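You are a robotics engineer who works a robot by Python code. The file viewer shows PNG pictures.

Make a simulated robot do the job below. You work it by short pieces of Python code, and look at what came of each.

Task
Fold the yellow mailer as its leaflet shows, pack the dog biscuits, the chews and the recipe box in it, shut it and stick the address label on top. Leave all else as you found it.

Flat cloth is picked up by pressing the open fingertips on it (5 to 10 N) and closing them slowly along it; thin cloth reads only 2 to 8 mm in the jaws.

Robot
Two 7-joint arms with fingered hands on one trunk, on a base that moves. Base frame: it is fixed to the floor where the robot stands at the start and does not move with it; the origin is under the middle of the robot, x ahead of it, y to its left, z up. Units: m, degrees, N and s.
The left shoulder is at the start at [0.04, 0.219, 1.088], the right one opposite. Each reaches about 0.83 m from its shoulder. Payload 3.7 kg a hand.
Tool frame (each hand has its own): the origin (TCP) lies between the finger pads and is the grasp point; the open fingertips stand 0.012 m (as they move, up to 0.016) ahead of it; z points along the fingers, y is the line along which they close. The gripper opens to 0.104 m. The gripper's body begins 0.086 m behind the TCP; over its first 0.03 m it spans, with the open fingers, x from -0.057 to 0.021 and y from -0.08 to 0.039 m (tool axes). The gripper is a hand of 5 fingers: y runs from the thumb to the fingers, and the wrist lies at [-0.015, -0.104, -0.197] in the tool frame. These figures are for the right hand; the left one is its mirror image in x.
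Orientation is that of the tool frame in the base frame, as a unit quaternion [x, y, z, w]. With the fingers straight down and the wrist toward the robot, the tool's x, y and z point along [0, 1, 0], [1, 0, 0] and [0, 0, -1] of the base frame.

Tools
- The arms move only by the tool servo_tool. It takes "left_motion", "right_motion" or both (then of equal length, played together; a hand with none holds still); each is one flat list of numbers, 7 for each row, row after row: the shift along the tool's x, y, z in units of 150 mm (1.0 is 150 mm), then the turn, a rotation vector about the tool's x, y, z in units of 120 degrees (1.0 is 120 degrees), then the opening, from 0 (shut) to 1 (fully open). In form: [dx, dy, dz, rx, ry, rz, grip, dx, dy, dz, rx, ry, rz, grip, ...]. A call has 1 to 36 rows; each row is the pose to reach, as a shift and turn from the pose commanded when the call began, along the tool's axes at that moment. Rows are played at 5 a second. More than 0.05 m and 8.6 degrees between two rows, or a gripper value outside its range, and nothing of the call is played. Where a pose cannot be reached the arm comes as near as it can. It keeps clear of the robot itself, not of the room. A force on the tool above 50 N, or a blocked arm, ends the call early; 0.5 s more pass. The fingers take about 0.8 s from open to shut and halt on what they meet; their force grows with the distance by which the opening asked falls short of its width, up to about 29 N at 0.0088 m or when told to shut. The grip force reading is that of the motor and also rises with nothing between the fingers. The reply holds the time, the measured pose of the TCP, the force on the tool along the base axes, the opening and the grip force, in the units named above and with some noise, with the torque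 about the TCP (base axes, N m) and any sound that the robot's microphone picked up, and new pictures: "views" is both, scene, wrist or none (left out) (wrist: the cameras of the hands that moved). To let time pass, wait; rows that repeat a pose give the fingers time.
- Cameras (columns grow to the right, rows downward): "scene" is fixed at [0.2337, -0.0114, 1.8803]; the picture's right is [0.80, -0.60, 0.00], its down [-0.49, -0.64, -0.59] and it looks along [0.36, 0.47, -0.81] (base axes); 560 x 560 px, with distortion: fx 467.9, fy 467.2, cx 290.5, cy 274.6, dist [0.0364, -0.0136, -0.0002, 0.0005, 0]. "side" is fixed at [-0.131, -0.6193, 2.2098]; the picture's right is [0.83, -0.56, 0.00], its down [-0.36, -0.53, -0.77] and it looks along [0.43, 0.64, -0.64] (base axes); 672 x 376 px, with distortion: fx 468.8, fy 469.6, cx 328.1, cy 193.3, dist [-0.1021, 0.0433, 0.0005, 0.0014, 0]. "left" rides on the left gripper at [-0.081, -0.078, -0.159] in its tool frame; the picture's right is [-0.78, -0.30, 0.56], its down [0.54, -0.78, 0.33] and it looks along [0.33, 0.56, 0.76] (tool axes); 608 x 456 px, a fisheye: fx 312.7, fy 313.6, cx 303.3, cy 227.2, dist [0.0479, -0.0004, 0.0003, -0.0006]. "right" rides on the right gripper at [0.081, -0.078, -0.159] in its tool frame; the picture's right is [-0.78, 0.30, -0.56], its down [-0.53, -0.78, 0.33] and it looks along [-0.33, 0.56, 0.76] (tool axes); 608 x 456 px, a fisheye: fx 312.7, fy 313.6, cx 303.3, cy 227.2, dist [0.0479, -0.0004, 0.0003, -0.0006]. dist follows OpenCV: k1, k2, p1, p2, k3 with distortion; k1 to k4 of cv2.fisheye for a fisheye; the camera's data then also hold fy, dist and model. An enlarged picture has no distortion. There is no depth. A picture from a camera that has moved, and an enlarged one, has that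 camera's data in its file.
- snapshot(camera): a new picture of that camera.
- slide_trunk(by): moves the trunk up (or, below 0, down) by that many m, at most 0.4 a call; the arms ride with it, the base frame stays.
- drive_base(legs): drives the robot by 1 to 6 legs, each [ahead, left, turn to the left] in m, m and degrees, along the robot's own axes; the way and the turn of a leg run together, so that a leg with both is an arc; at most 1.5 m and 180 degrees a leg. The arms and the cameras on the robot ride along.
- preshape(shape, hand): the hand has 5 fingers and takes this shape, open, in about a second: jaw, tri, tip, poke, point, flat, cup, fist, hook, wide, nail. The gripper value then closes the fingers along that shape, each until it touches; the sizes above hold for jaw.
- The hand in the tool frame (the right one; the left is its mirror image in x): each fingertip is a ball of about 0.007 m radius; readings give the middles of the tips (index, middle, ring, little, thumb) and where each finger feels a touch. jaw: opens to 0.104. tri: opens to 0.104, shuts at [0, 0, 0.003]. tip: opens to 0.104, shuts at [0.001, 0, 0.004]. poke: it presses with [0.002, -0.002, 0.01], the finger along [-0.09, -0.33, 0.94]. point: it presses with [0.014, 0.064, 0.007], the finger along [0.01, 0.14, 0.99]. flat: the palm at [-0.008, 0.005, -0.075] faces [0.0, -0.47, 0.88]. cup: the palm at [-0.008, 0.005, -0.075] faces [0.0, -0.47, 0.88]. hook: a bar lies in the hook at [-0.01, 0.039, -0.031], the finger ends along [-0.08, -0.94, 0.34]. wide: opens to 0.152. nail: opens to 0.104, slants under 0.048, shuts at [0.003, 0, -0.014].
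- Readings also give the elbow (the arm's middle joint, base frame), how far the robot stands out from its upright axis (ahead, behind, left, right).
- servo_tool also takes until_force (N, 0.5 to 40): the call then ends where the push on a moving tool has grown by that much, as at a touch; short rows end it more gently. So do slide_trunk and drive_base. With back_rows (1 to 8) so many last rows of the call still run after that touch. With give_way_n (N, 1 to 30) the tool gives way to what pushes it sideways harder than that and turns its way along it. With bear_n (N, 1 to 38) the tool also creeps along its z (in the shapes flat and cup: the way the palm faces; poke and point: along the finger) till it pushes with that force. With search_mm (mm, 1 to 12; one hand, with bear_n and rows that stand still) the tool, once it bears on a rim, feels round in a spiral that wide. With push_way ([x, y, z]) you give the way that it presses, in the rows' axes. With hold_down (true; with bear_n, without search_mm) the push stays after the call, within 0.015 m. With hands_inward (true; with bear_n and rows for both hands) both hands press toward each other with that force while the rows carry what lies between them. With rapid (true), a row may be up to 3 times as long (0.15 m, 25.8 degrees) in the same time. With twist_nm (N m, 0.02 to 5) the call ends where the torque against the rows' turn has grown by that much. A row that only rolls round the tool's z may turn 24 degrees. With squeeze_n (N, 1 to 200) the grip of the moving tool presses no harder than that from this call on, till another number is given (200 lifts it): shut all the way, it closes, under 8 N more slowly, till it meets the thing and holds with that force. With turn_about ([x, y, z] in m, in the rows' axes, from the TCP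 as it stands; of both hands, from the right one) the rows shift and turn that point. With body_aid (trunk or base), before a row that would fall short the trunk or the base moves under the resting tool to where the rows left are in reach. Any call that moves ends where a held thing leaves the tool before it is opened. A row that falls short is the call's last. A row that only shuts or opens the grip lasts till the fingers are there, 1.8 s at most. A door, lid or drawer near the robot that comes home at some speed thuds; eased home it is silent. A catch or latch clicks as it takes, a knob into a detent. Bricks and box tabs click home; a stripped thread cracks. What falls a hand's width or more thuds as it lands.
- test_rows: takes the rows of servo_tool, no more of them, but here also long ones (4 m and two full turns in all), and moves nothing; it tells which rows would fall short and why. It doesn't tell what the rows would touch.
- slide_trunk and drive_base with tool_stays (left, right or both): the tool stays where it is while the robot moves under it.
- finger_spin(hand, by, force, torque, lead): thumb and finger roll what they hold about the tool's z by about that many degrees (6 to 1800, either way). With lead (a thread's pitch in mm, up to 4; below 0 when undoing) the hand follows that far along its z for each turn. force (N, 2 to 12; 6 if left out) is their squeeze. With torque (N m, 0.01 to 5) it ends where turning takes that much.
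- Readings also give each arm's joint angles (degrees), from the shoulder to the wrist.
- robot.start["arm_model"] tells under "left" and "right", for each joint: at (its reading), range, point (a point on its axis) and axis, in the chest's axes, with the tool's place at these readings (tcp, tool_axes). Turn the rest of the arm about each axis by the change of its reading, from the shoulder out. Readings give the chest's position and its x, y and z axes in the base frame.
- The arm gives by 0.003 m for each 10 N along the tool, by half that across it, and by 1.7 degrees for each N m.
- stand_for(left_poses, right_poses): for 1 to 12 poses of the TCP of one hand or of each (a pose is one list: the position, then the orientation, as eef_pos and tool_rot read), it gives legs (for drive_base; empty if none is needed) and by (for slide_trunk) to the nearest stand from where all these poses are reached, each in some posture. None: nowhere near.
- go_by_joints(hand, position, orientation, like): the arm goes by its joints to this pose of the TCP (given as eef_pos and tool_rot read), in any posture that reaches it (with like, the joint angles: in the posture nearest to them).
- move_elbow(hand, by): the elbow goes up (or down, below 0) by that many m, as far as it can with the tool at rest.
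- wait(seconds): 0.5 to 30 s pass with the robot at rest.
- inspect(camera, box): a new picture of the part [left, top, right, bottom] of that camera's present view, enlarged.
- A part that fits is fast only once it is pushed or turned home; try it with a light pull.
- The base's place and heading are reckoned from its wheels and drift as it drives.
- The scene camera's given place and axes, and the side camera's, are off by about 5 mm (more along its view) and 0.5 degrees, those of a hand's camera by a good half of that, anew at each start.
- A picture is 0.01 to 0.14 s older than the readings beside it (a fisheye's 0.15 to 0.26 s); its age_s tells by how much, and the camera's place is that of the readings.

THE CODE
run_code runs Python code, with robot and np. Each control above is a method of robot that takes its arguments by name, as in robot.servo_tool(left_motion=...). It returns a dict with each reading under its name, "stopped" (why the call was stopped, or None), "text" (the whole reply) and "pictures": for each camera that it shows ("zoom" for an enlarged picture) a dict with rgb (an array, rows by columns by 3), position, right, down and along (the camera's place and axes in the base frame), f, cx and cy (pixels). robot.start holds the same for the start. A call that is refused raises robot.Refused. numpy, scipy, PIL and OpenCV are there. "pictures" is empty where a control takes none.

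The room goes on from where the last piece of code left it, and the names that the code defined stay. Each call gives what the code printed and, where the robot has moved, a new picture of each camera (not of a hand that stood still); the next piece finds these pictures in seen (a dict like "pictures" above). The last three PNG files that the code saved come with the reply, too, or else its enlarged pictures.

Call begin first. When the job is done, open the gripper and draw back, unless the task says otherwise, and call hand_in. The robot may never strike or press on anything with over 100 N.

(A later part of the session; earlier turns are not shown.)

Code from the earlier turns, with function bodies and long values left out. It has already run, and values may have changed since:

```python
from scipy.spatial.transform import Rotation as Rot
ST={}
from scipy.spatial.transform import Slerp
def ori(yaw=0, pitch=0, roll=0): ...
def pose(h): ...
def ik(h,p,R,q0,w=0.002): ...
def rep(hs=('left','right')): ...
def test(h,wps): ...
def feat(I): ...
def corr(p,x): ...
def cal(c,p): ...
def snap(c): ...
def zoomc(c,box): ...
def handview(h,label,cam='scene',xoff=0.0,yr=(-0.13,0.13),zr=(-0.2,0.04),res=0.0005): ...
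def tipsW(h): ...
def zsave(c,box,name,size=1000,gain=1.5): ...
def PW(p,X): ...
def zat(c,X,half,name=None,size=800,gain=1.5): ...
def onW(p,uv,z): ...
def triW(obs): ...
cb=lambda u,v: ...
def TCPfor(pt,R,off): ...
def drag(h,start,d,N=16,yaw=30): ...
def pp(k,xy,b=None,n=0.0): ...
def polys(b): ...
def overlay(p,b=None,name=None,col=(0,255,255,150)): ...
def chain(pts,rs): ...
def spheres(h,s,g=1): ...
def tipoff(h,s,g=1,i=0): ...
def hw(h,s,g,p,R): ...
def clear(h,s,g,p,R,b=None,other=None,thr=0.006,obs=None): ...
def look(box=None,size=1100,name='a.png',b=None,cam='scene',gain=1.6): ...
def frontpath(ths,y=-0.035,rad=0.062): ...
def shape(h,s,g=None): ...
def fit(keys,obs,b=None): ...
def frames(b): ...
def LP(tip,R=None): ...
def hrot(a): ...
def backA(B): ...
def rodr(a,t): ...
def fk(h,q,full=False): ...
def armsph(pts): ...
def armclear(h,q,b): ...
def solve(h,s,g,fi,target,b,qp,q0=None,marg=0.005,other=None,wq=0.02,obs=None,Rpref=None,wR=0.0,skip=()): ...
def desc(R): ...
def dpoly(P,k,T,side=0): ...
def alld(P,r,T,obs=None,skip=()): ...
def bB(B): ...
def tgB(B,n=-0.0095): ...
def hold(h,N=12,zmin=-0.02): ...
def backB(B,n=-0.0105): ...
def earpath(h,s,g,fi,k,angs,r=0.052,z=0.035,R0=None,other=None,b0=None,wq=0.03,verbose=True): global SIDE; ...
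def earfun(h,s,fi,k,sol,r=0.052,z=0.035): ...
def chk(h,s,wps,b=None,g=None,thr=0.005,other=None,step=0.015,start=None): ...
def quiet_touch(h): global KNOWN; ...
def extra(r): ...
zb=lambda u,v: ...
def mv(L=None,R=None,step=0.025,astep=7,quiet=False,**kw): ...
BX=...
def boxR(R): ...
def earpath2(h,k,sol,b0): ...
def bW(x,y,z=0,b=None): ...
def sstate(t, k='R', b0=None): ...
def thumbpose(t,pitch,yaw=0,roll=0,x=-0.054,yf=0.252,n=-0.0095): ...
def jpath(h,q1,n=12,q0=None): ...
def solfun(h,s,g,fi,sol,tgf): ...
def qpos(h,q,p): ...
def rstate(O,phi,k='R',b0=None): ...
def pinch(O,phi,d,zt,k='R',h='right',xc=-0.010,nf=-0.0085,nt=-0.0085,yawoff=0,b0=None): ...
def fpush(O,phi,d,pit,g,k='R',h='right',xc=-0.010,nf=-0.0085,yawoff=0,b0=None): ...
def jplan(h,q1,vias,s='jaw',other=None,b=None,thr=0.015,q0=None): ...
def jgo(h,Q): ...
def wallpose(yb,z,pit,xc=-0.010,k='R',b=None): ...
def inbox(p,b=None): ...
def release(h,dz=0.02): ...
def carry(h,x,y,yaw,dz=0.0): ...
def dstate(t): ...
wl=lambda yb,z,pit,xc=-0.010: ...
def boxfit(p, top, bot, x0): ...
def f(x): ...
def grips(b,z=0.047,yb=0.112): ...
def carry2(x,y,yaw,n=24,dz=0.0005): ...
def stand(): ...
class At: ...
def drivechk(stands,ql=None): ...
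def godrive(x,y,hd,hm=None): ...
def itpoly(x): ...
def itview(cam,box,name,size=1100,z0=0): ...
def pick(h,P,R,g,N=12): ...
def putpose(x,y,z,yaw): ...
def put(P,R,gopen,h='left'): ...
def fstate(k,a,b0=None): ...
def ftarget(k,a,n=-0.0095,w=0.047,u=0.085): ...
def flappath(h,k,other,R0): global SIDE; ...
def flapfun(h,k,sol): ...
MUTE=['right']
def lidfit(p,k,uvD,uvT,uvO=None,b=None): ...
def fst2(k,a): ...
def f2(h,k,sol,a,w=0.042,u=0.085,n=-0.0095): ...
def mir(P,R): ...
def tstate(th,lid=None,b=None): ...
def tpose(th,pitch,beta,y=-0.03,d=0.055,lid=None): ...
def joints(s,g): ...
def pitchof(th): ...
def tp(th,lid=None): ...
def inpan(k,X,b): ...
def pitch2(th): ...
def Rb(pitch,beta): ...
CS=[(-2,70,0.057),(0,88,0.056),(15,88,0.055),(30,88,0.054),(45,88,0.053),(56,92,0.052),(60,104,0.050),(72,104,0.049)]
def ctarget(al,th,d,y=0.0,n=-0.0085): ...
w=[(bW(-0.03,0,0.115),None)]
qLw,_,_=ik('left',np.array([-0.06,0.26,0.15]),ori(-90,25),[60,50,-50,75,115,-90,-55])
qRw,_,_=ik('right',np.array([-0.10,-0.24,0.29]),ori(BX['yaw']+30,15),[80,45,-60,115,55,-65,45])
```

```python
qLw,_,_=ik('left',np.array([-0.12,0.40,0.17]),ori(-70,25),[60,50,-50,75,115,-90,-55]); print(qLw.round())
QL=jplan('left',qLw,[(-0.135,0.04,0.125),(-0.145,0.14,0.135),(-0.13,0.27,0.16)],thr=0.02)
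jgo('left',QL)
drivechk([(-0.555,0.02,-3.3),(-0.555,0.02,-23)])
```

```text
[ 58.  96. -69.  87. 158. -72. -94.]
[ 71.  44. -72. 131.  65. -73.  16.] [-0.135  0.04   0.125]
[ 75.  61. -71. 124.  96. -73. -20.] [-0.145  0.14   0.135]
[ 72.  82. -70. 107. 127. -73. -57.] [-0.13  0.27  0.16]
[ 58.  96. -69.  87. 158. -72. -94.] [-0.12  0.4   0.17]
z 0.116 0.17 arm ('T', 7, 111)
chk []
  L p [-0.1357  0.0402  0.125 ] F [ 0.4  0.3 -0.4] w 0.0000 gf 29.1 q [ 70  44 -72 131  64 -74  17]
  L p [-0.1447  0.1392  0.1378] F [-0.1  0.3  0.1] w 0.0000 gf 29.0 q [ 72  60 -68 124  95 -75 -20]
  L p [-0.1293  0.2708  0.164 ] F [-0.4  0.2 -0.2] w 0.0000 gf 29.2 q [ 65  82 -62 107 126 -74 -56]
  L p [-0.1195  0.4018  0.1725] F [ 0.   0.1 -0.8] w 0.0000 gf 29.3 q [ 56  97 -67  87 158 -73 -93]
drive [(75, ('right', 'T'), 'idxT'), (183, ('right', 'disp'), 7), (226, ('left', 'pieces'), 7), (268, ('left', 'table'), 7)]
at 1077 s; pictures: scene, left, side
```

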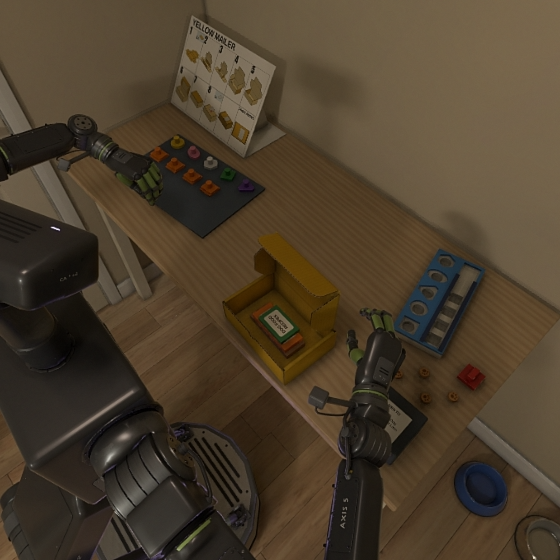

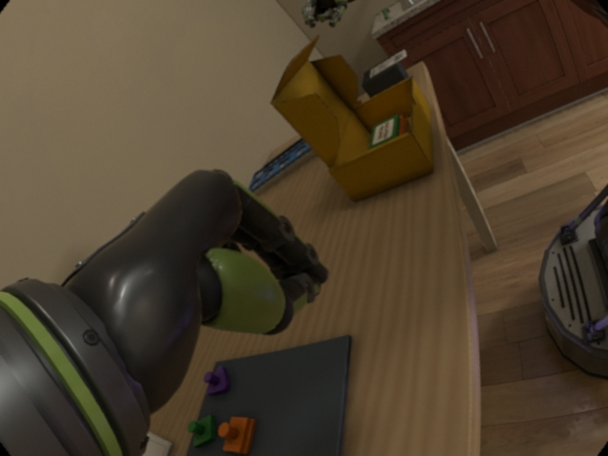

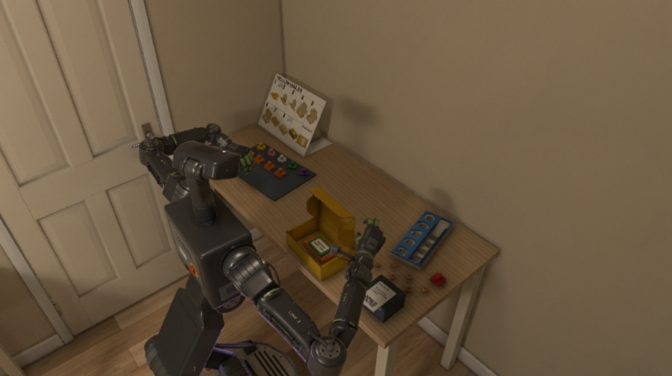

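```python
godrive(-0.555,0.02,-23,-3.3)
shape('left','point'); shape('right','point')
print(pose('left')[0],pose('right')[0])
SIDE={'B':-1,'Lid':-1}; R0=ori(-100,30); tgS=bW(0.077+0.0015+0.0075,0.008,0.05)
q,_,_=ik('left',TCPfor(tgS,R0,tipoff('left','point',1,0)),R0,[50,41,-45,54,119,-79,-95])
qS,PS,RS,c=solve('left','point',1,0,tgS,BX,q,marg=0.008); SIDE={}
print(PS,qS.round(),c,desc(RS),clear('left','point',1,PS,RS,thr=0.012))
q1,e1,_=ik('left',PS+[0.02,0.20,0.07],RS,qS); print(q1.round(),e1)
QL=jplan('left',q1,[(0.0,0.26,0.15)],s='point',thr=0.03)
SIDE={'T':-1}; q=np.array([86,20,-74,110,56,-66,45.]); SC=[]
for i,(al,th,d) in enumerate(CS):
    bb=dict(BX,Lid=al,T=th); Rp=ori(BX['yaw']+28,15+30*np.clip((al+th-88)/76,0,1))
    q,P,R,c=solve('right','point',1,0,ctarget(al,th,d),bb,q,Rpref=Rp,wR=0.3,marg=0.008); SC.append((al+th,P,R,q))
    print(al,th,P,q.round(),round(c,1),desc(R)[3],clear('right','point',1,P,R,bb,thr=0.012))
SIDE={}
q2,e1,_=ik('right',SC[0][1]+[0,0,0.05],SC[0][2],SC[0][3])
QR=jplan('right',q2,[(-0.15,-0.32,0.29),(-0.11,-0.26,0.30),(-0.10,-0.17,0.30)],s='point',thr=0.03)
```

```text
stand [ -0.558   0.022 -23.5  ] None
  L p [-0.0519  0.2726  0.173 ] F [-1.1  1.  -0.6] w 0.0000 gf 29.1 q [ 56  97 -67  88 158 -72 -93]
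  R p [-0.208  -0.3515  0.2697] F [0.  0.4 0.7] w 0.0291 gf 0.0 q [ 18  82 -24 125 -58  -1 174]
[-0.0518  0.2723  0.173 ] [-0.2077 -0.3518  0.2696]
[0.0408 0.0205 0.0263] [ 51.  41. -45.  55. 119. -77. -93.] 0.02637361539628825 ('axis', array([-0.22, -0.85, -0.48]), 'z', array([-0.05, -0.42, -0.91]), 'x', array([ 0.95, -0.29,  0.08])) [('B', 'idxT', 1), ('B', 'idx', 2), ('Lid', 'idx', 3), ('B', 'thbT', 5), ('Lid', 'idxT', 7), ('B', 'thb', 8), ('Lid', 'palm', 10), ('Lid', 'thb', 11)]
[  58.   54.  -42.   38.  123. -103. -104.] 8.05676916644331e-06
[ 55.  80. -54.  71. 141. -88. -99.] [0.   0.26 0.15]
[  58.   54.  -42.   38.  123. -103. -104.] [0.0608 0.2205 0.0963]
z 0.096 0.171 arm ('pieces', 6, 145)
chk []
-2 70 [-0.097  -0.0753  0.2413] [ 86.  20. -74. 109.  57. -65.  43.] 0.0 [ 0.24  0.11 -0.97] [('T', 'idxT', 0)]
0 88 [-0.1082 -0.0747  0.2227] [ 84.  21. -75. 112.  54. -65.  45.] 0.0 [ 0.23  0.11 -0.97] [('T', 'idxT', 1)]
15 88 [-0.1449 -0.0718  0.1968] [ 76.  26. -76. 124.  40. -65.  53.] 0.1 [ 0.32  0.15 -0.94] [('T', 'idxT', 1)]
30 88 [-0.1743 -0.0698  0.1624] [ 67.  31. -78. 132.  26. -61.  56.] 0.6 [ 0.39  0.2  -0.9 ] [('T', 'idxT', 0)]
45 88 [-0.1941 -0.0671  0.1192] [ 52.  36. -80. 134.   5. -52.  58.] 1.7 [ 0.49  0.26 -0.84] [('T', 'idxT', 0)]
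56 92 [-0.1997 -0.0641  0.082 ] [ 39.  36. -80. 131. -15. -44.  62.] 0.4 [ 0.57  0.28 -0.77] [('T', 'idxT', 0)]
60 104 [-0.1891 -0.0624  0.0626] [ 31.  35. -76. 125. -28. -36.  67.] 0.1 [ 0.64  0.3  -0.71] [('T', 'idxT', 1)]
72 104 [-0.1917 -0.0622  0.0313] [ 25.  35. -75. 121. -35. -31.  70.] 0.0 [ 0.64  0.3  -0.71] [('T', 'idxT', 0), ('F', 'idxT', 1), ('F', 'idx', 9)]
[ 29.  62. -36. 125. -27. -18. 141.] [-0.15 -0.32  0.29]
[ 46.  51. -47. 126.   3. -35. 107.] [-0.11 -0.26  0.3 ]
[ 68.  40. -59. 124.  33. -52.  74.] [-0.1  -0.17  0.3 ]
[ 91.  19. -70. 106.  64. -69.  41.] [-0.097  -0.0753  0.2913]
z 0.275 0.304 arm ('T', 7, 213)
chk []
at 1084 s; pictures: scene, right, left, side
```

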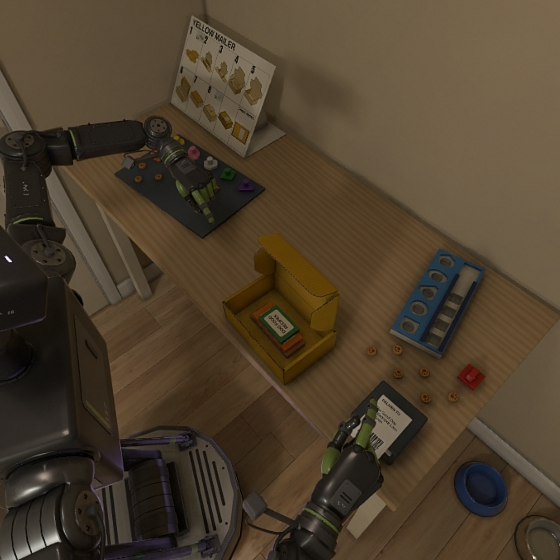

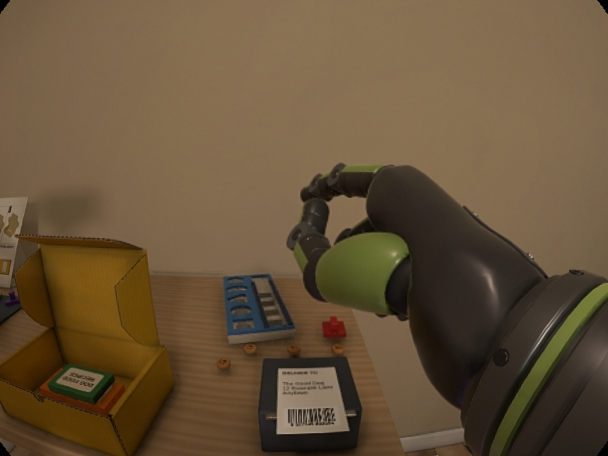

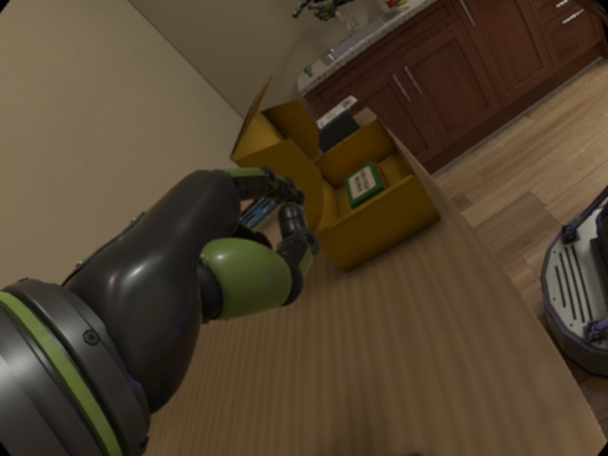

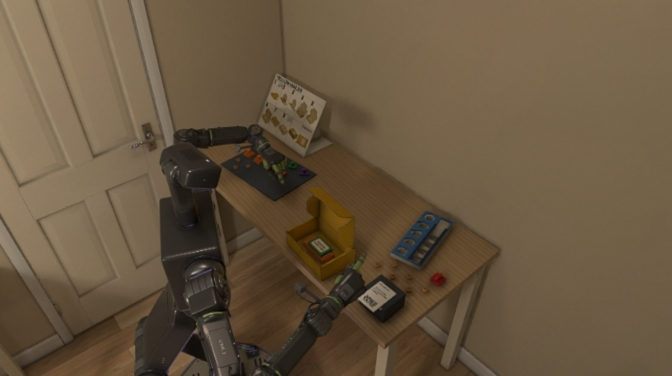

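```python
pD=zsave('right',[240,335,380,456],'c.png',1000,1.5)
jgo('left',QL); jgo('right',QR)
robot.wait(seconds=0.5)
pr=zsave('right',[0,60,396,456],None,1000,1.5); overlay(pr,BX,'b.png')
pl=zsave('left',[200,0,608,408],None,1000,1.5); overlay(pl,BX,'a.png')
```

```text
L p [-0.0002  0.2594  0.1504] F [ 0.1 -0.2  0.3] w 0.0962 gf 0.1 q [ 58  81 -58  72 142 -87 -98]
  L p [0.0621 0.2204 0.0941] F [-0.2 -0.5  0.2] w 0.0962 gf 0.1 q [  57   54  -39   38  121 -103 -104]
  R p [-0.1493 -0.3202  0.2924] F [-0.5 -0.   0.3] w 0.0959 gf 0.1 q [ 51  70 -63 125 -47 -25 168]
  R p [-0.1098 -0.2606  0.2979] F [ 0.1  0.5 -0.4] w 0.0959 gf 0.1 q [ 66  59 -72 126 -12 -35 134]
  R p [-0.0993 -0.1721  0.2988] F [-0.3 -0.6 -0.9] w 0.0959 gf 0.0 q [ 88  46 -81 124  28 -43  93]
  R p [-0.0941 -0.0747  0.2881] F [-0.5  0.7 -0.1] w 0.0959 gf 0.0 q [ 90  20 -71 108  62 -68  42]
at 1095 s; pictures: scene, right, left, side, c.png, b.png, a.png
```

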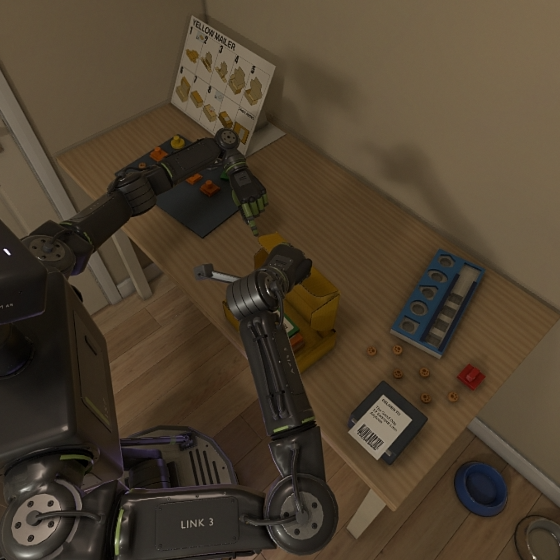

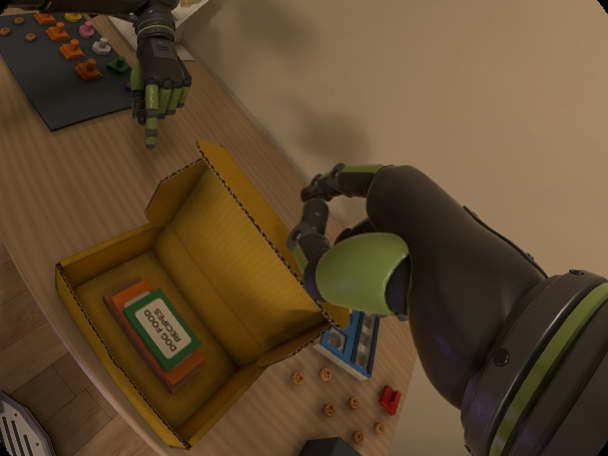

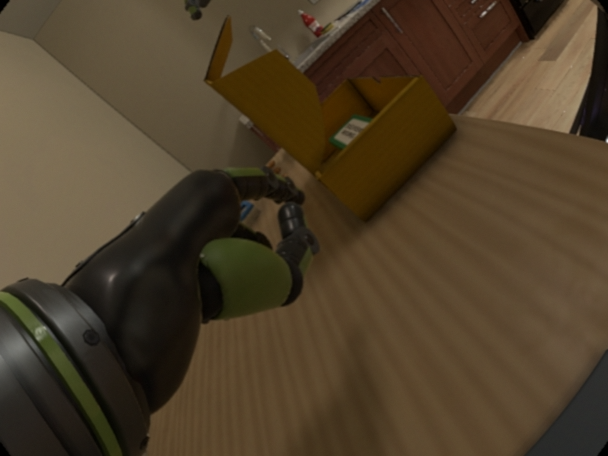

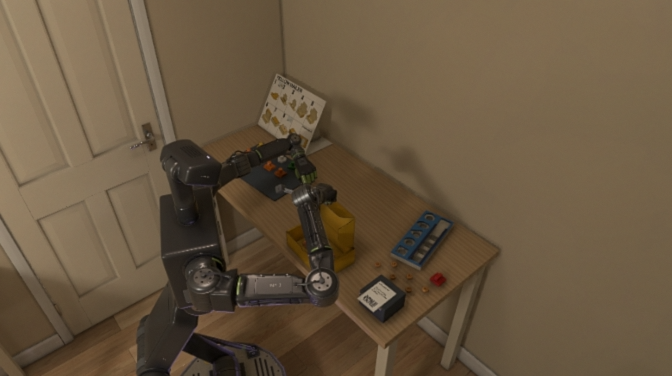

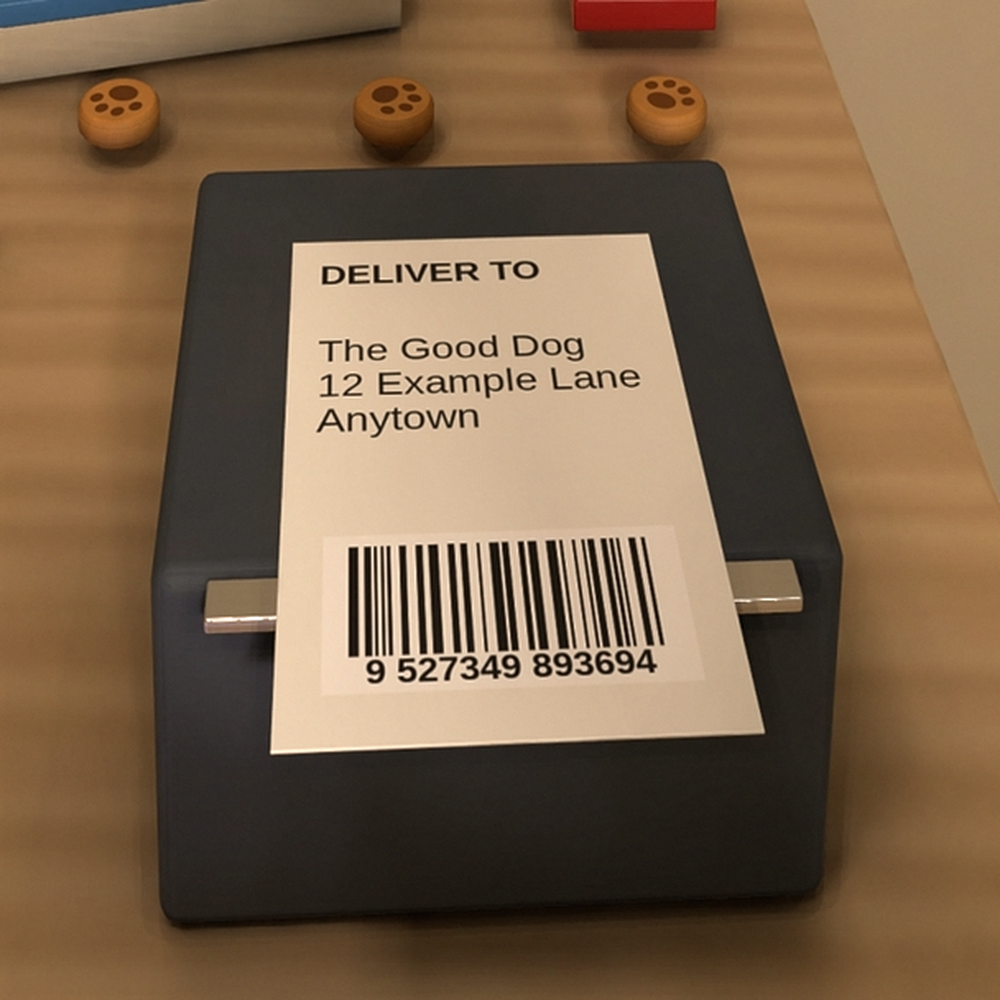

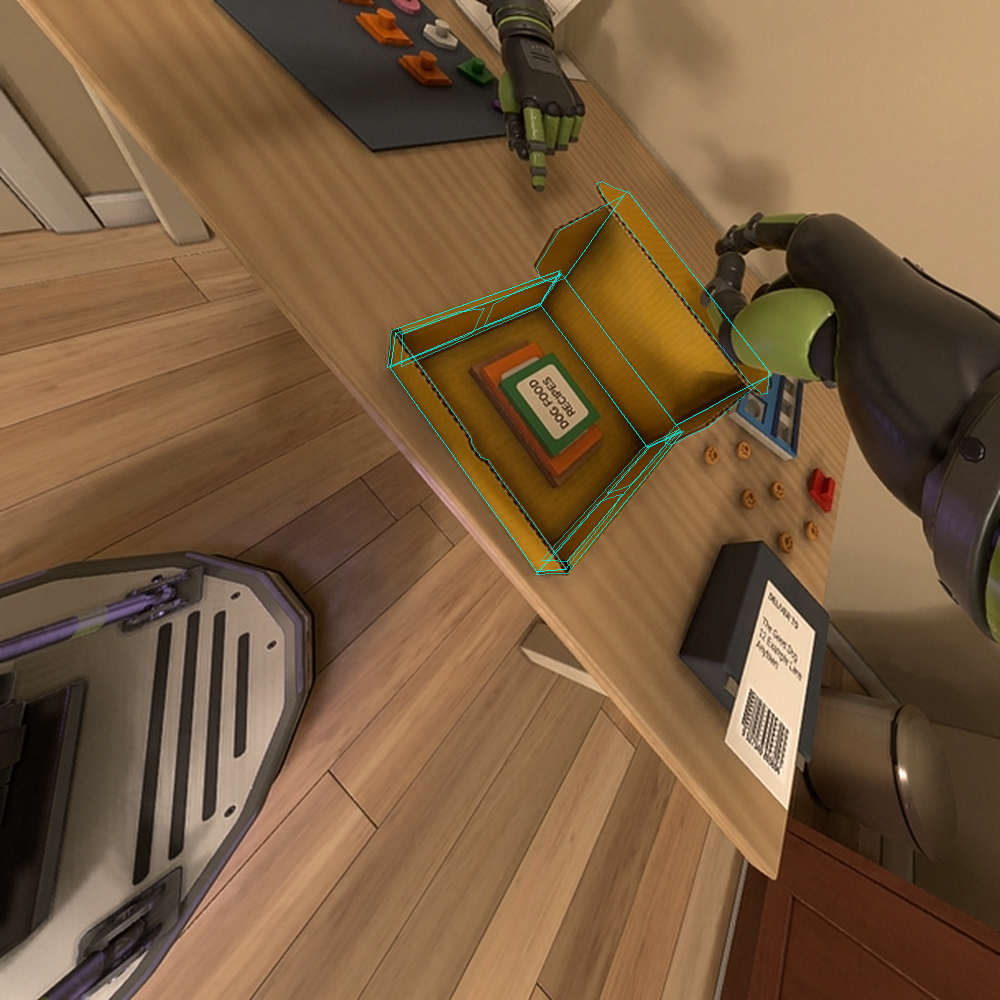

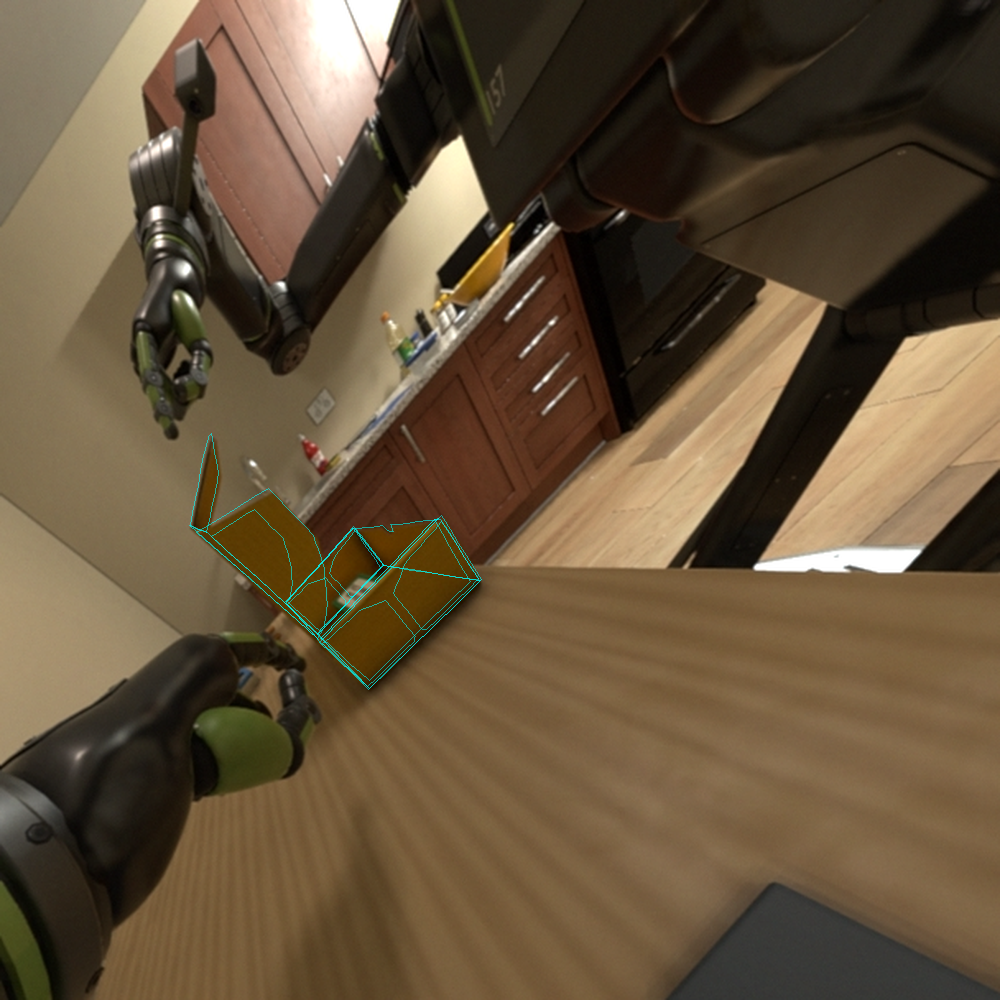

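```python
w=[(PS+[0.022,0.10,0.02],RS),(PS+[0.016,0,0.0],RS),(PS+[0.001,0,0],RS)]
chk('left','point',w,thr=0.012); r=test('left',w)
mv(L=w[:2],step=0.02); mv(L=w[2:],step=0.005)
A_=[x[0] for x in SC]; slC=Slerp(A_,Rot.from_matrix([x[2] for x in SC]))
def cpose(al,th,d,n=-0.0085,y=0.0):
    R=slC(np.clip(al+th,A_[0],A_[-1])).as_matrix(); return TCPfor(ctarget(al,th,d,y,n),R,tipoff('right','point',1,0)),R
print(tipoff('right','point',1,0),ST['right_fingertips'])
mv(R=[cpose(-2.5,67,0.056,-0.018)],step=0.012)
mv(R=[cpose(-2.5,67,0.056),cpose(-2,78,0.056),cpose(0,88,0.056)],step=0.005)
mv(R=[cpose(al,89,0.056-al/15000) for al in (5,10,15,20)],step=0.005)
robot.wait(seconds=0.5)
bb=dict(BX,Lid=20,T=87)
pr=zsave('right',[0,60,396,456],None,1000,1.5); overlay(pr,bb,'b.png')
pl=zsave('left',[150,0,500,350],None,1000,1.5); overlay(pl,bb,'a.png')
```

```text
chk [((2, 15), ('B', 'idxT')), ((3, 15), ('B', 'idx')), ((4, 15), ('Lid', 'idx')), ((6, 15), ('B', 'thbT')), ((7, 15), ('Lid', 'idxT')), ((9, 15), ('B', 'thb')), ((11, 15), ('Lid', 'palm'))]
  >> every row is in reach
  >> left fingertips at the last pose, as now bent (base frame): [[0.646, 0.479, 0.9], [0.682, 0.562, 0.925], [0.699, 0.563, 0.931], [0.71, 0.563, 0.935], [0.649, 0.52, 0.911]]
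  L p [0.0561 0.0224 0.0262] F [-0.5  0.1  1.1] w 0.0962 gf 0.1 q [ 52  37 -42  48 115 -80 -96]
  L p [0.0423 0.0191 0.0258] F [ 0.1 -0.   0.2] w 0.0962 gf 0.1 q [ 49  39 -41  54 116 -78 -93]
[0.014 0.065 0.   ] [[0.0131, 0.0622, -0.0005], [-0.0109, -0.0072, -0.0569], [-0.0248, -0.0099, -0.063], [-0.0371, -0.0106, -0.0673], [0.018, 0.0308, -0.0273]]
  R p [-0.091  -0.0774  0.2517] F [ 0.9 -0.5  0.2] w 0.0959 gf 0.0 q [ 86  20 -73 108  58 -65  42]
  >> right_touch: [[0.0143, 0.0608, 0.0056], -, -, -, -]
  R p [-0.1063 -0.0745  0.224 ] F [-0.4  0.9  2.6] w 0.0000 gf 0.1 q [ 82  22 -75 113  52 -65  46]
  >> right_touch: [[0.0132, 0.0624, 0.0058], -, -, -, -]
  R p [-0.1552 -0.0711  0.1848] F [0.2 0.4 2.4] w 0.0957 gf 0.2 q [ 72  28 -78 128  33 -63  55]
at 1106 s; pictures: scene, right, left, side, b.png, a.png
```

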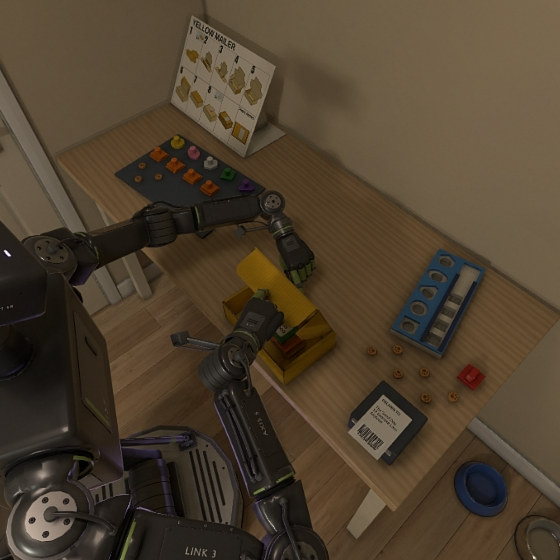

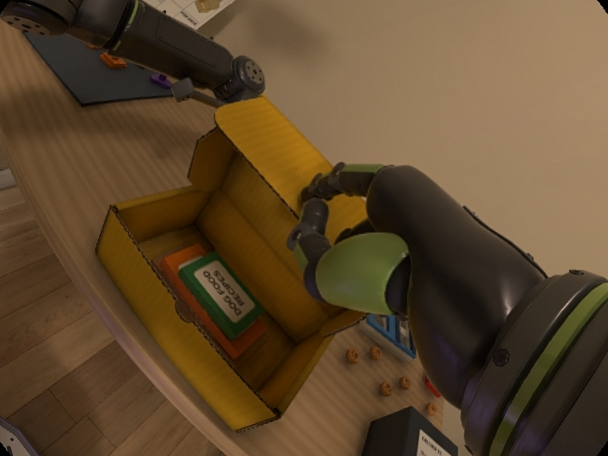

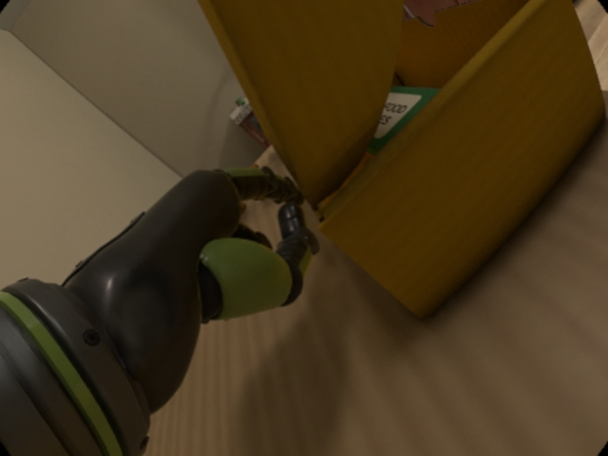

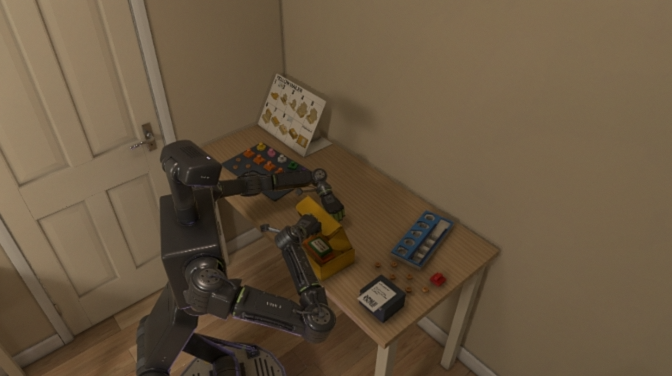

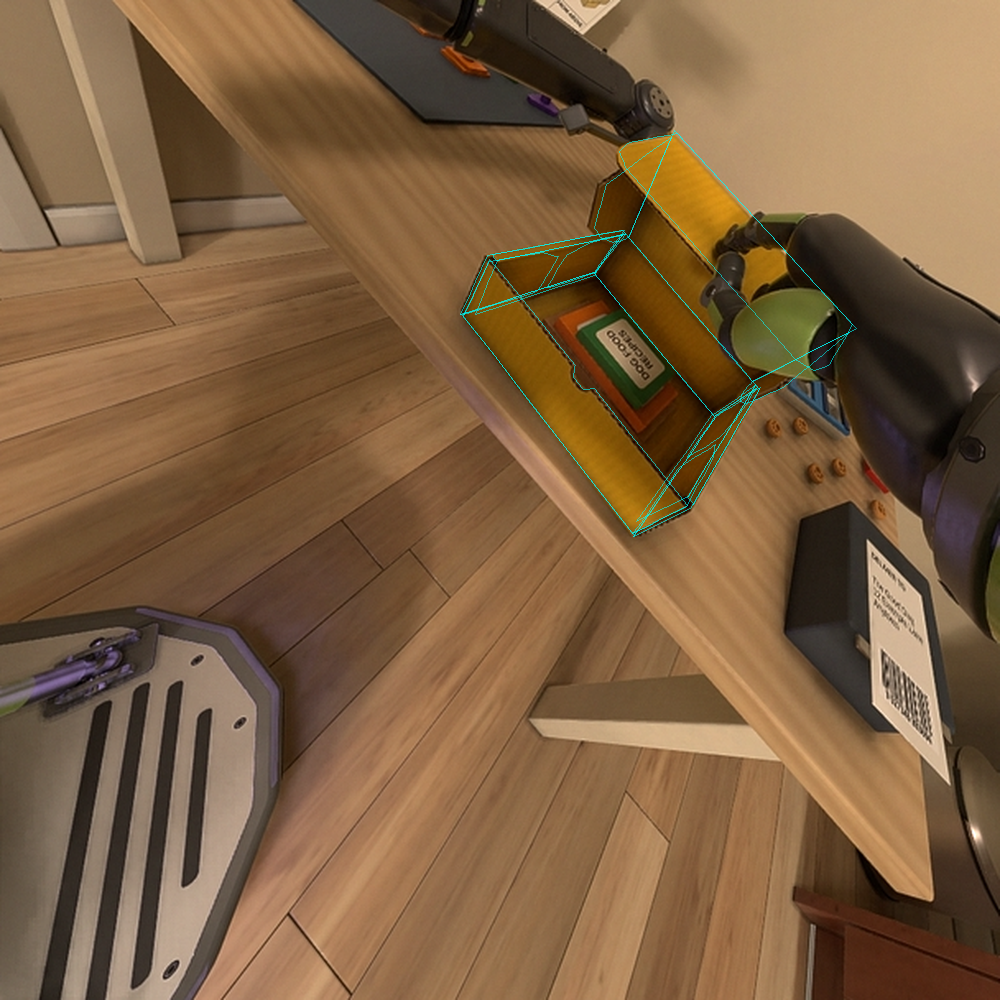

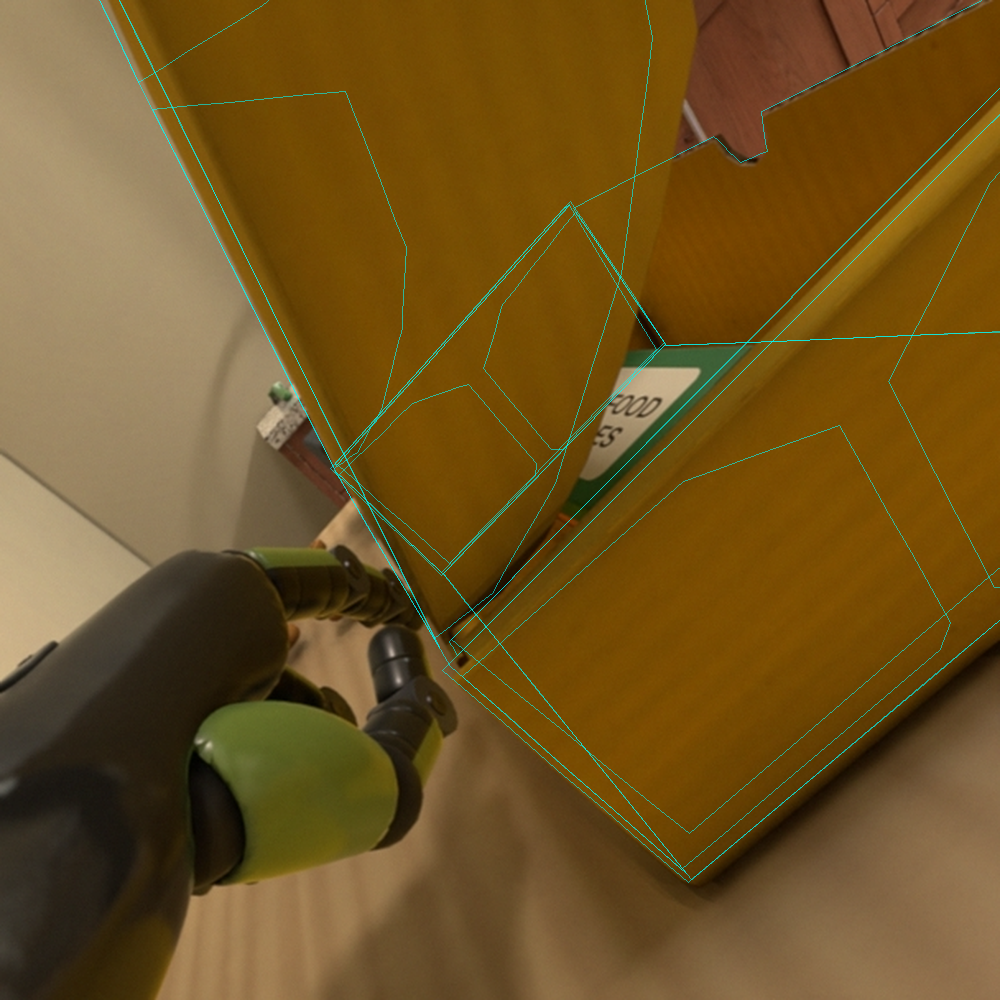

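```python
pr=zsave('right',[90,80,290,280],None,1000,1.8); overlay(pr,bb,'b.png')
p=look(name='a.png',box=[205,230,365,390],b=bb)
ps=zsave('scene',[290,290,350,350],'c.png',700,1.8)
```

```text
at 1106 s; pictures: b.png, a.png, c.png
```

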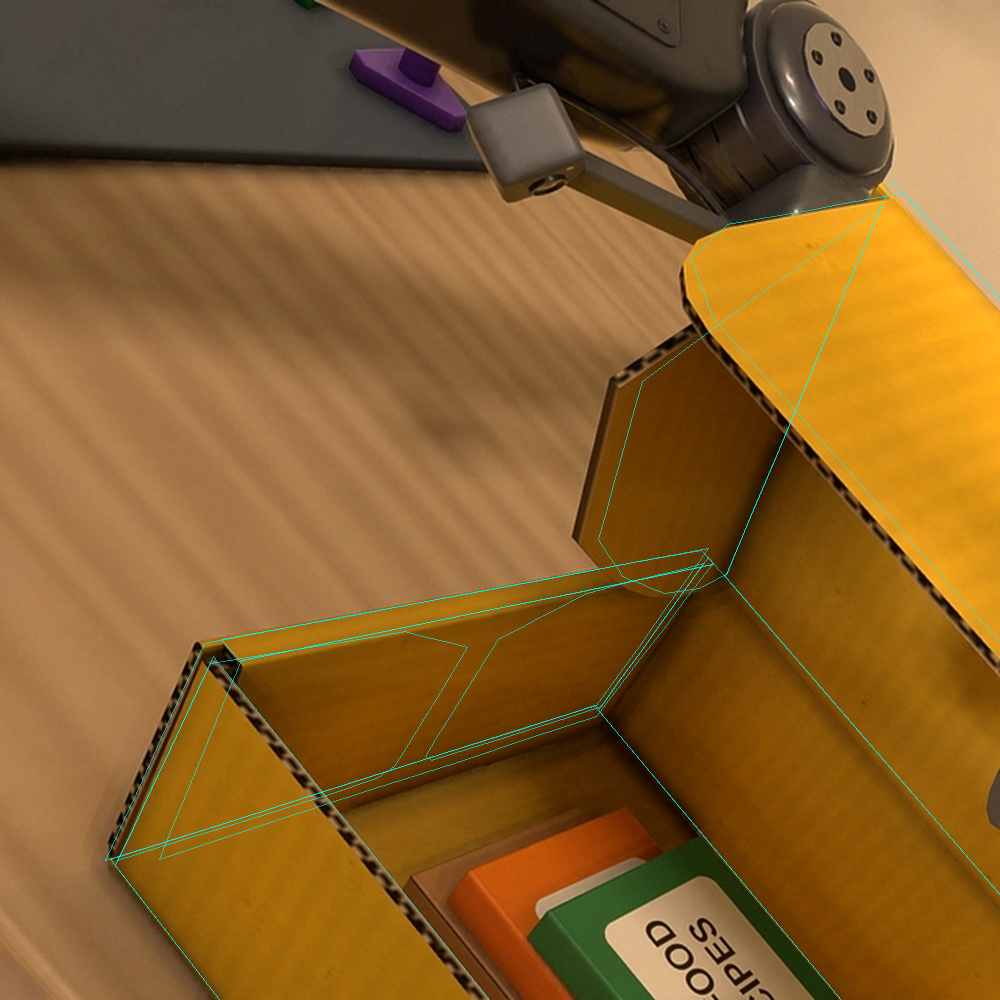

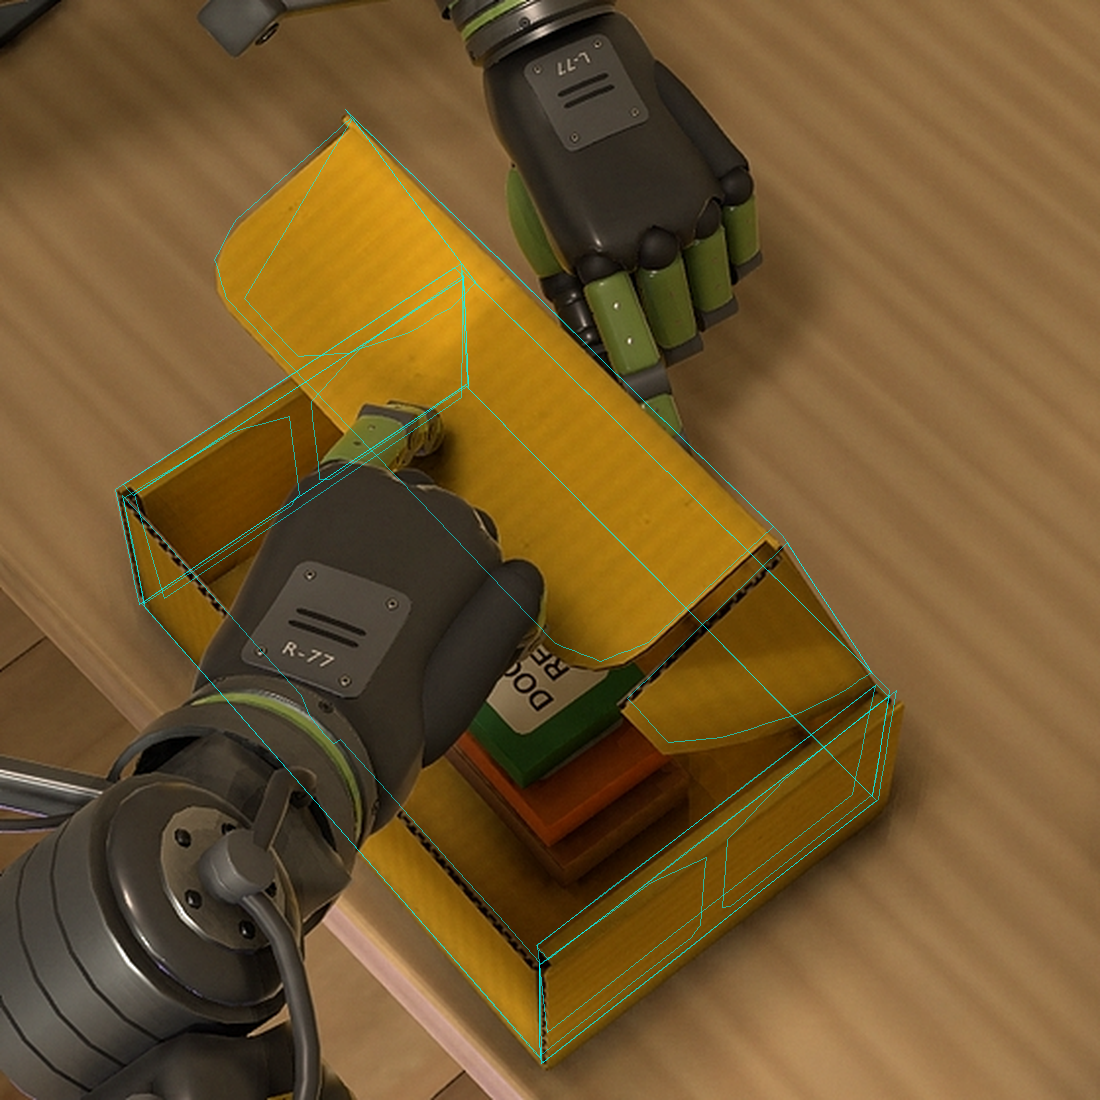

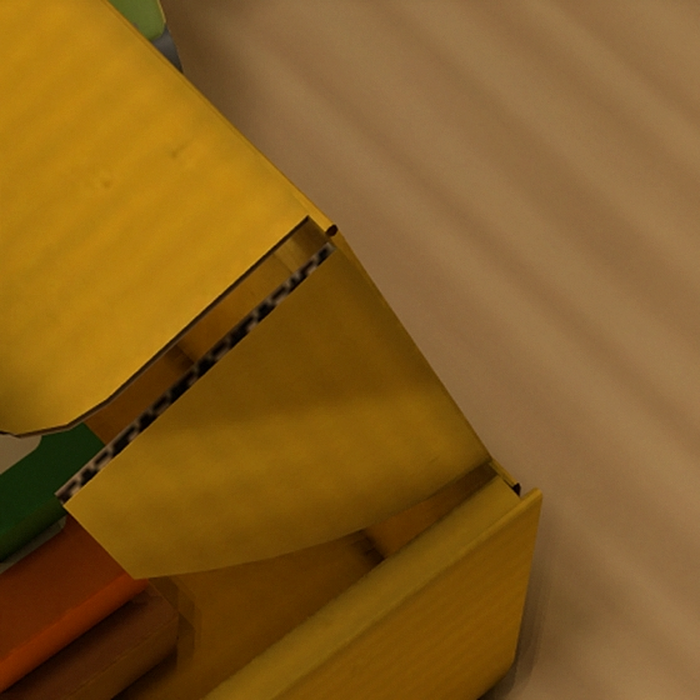

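```python
mv(R=[cpose(al,89,0.056-al/15000) for al in (25,30,35)],step=0.005); rep(['left'])
mv(R=[cpose(al,89,0.056-al/15000) for al in (40,45,50)],step=0.005); rep(['left'])
robot.wait(seconds=0.5)
bb=dict(BX,Lid=50,T=87)
pr=zsave('right',[90,30,420,360],None,1100,1.8); overlay(pr,bb,'b.png')
p=look(name='a.png',box=[205,240,365,400],b=bb)
```

```text
>> right_touch: [[0.0112, 0.0663, 0.0056], -, -, -, -]
  R p [-0.1806 -0.068   0.1496] F [-0.9 -0.4  2.5] w 0.0002 gf 0.0 q [ 60  33 -80 134  16 -57  57]
  L p [0.0421 0.0194 0.0256] F [ 0.5 -0.8  0. ] w 0.0962 gf 0.1 q [ 49  39 -41  53 116 -79 -94]
  >> right_touch: [[0.0098, 0.0687, 0.0045], -, -, -, -]
  R p [-0.1991 -0.0655  0.103 ] F [-0.5 -1.4  2.8] w 0.0002 gf 0.0 q [ 46  37 -82 133  -6 -47  60]
  L p [0.0419 0.02   0.0254] F [ 0.1  0.3 -0.5] w 0.0962 gf 0.0 q [ 49  38 -41  53 116 -79 -94]
at 1112 s; pictures: scene, right, side, b.png, a.png
```

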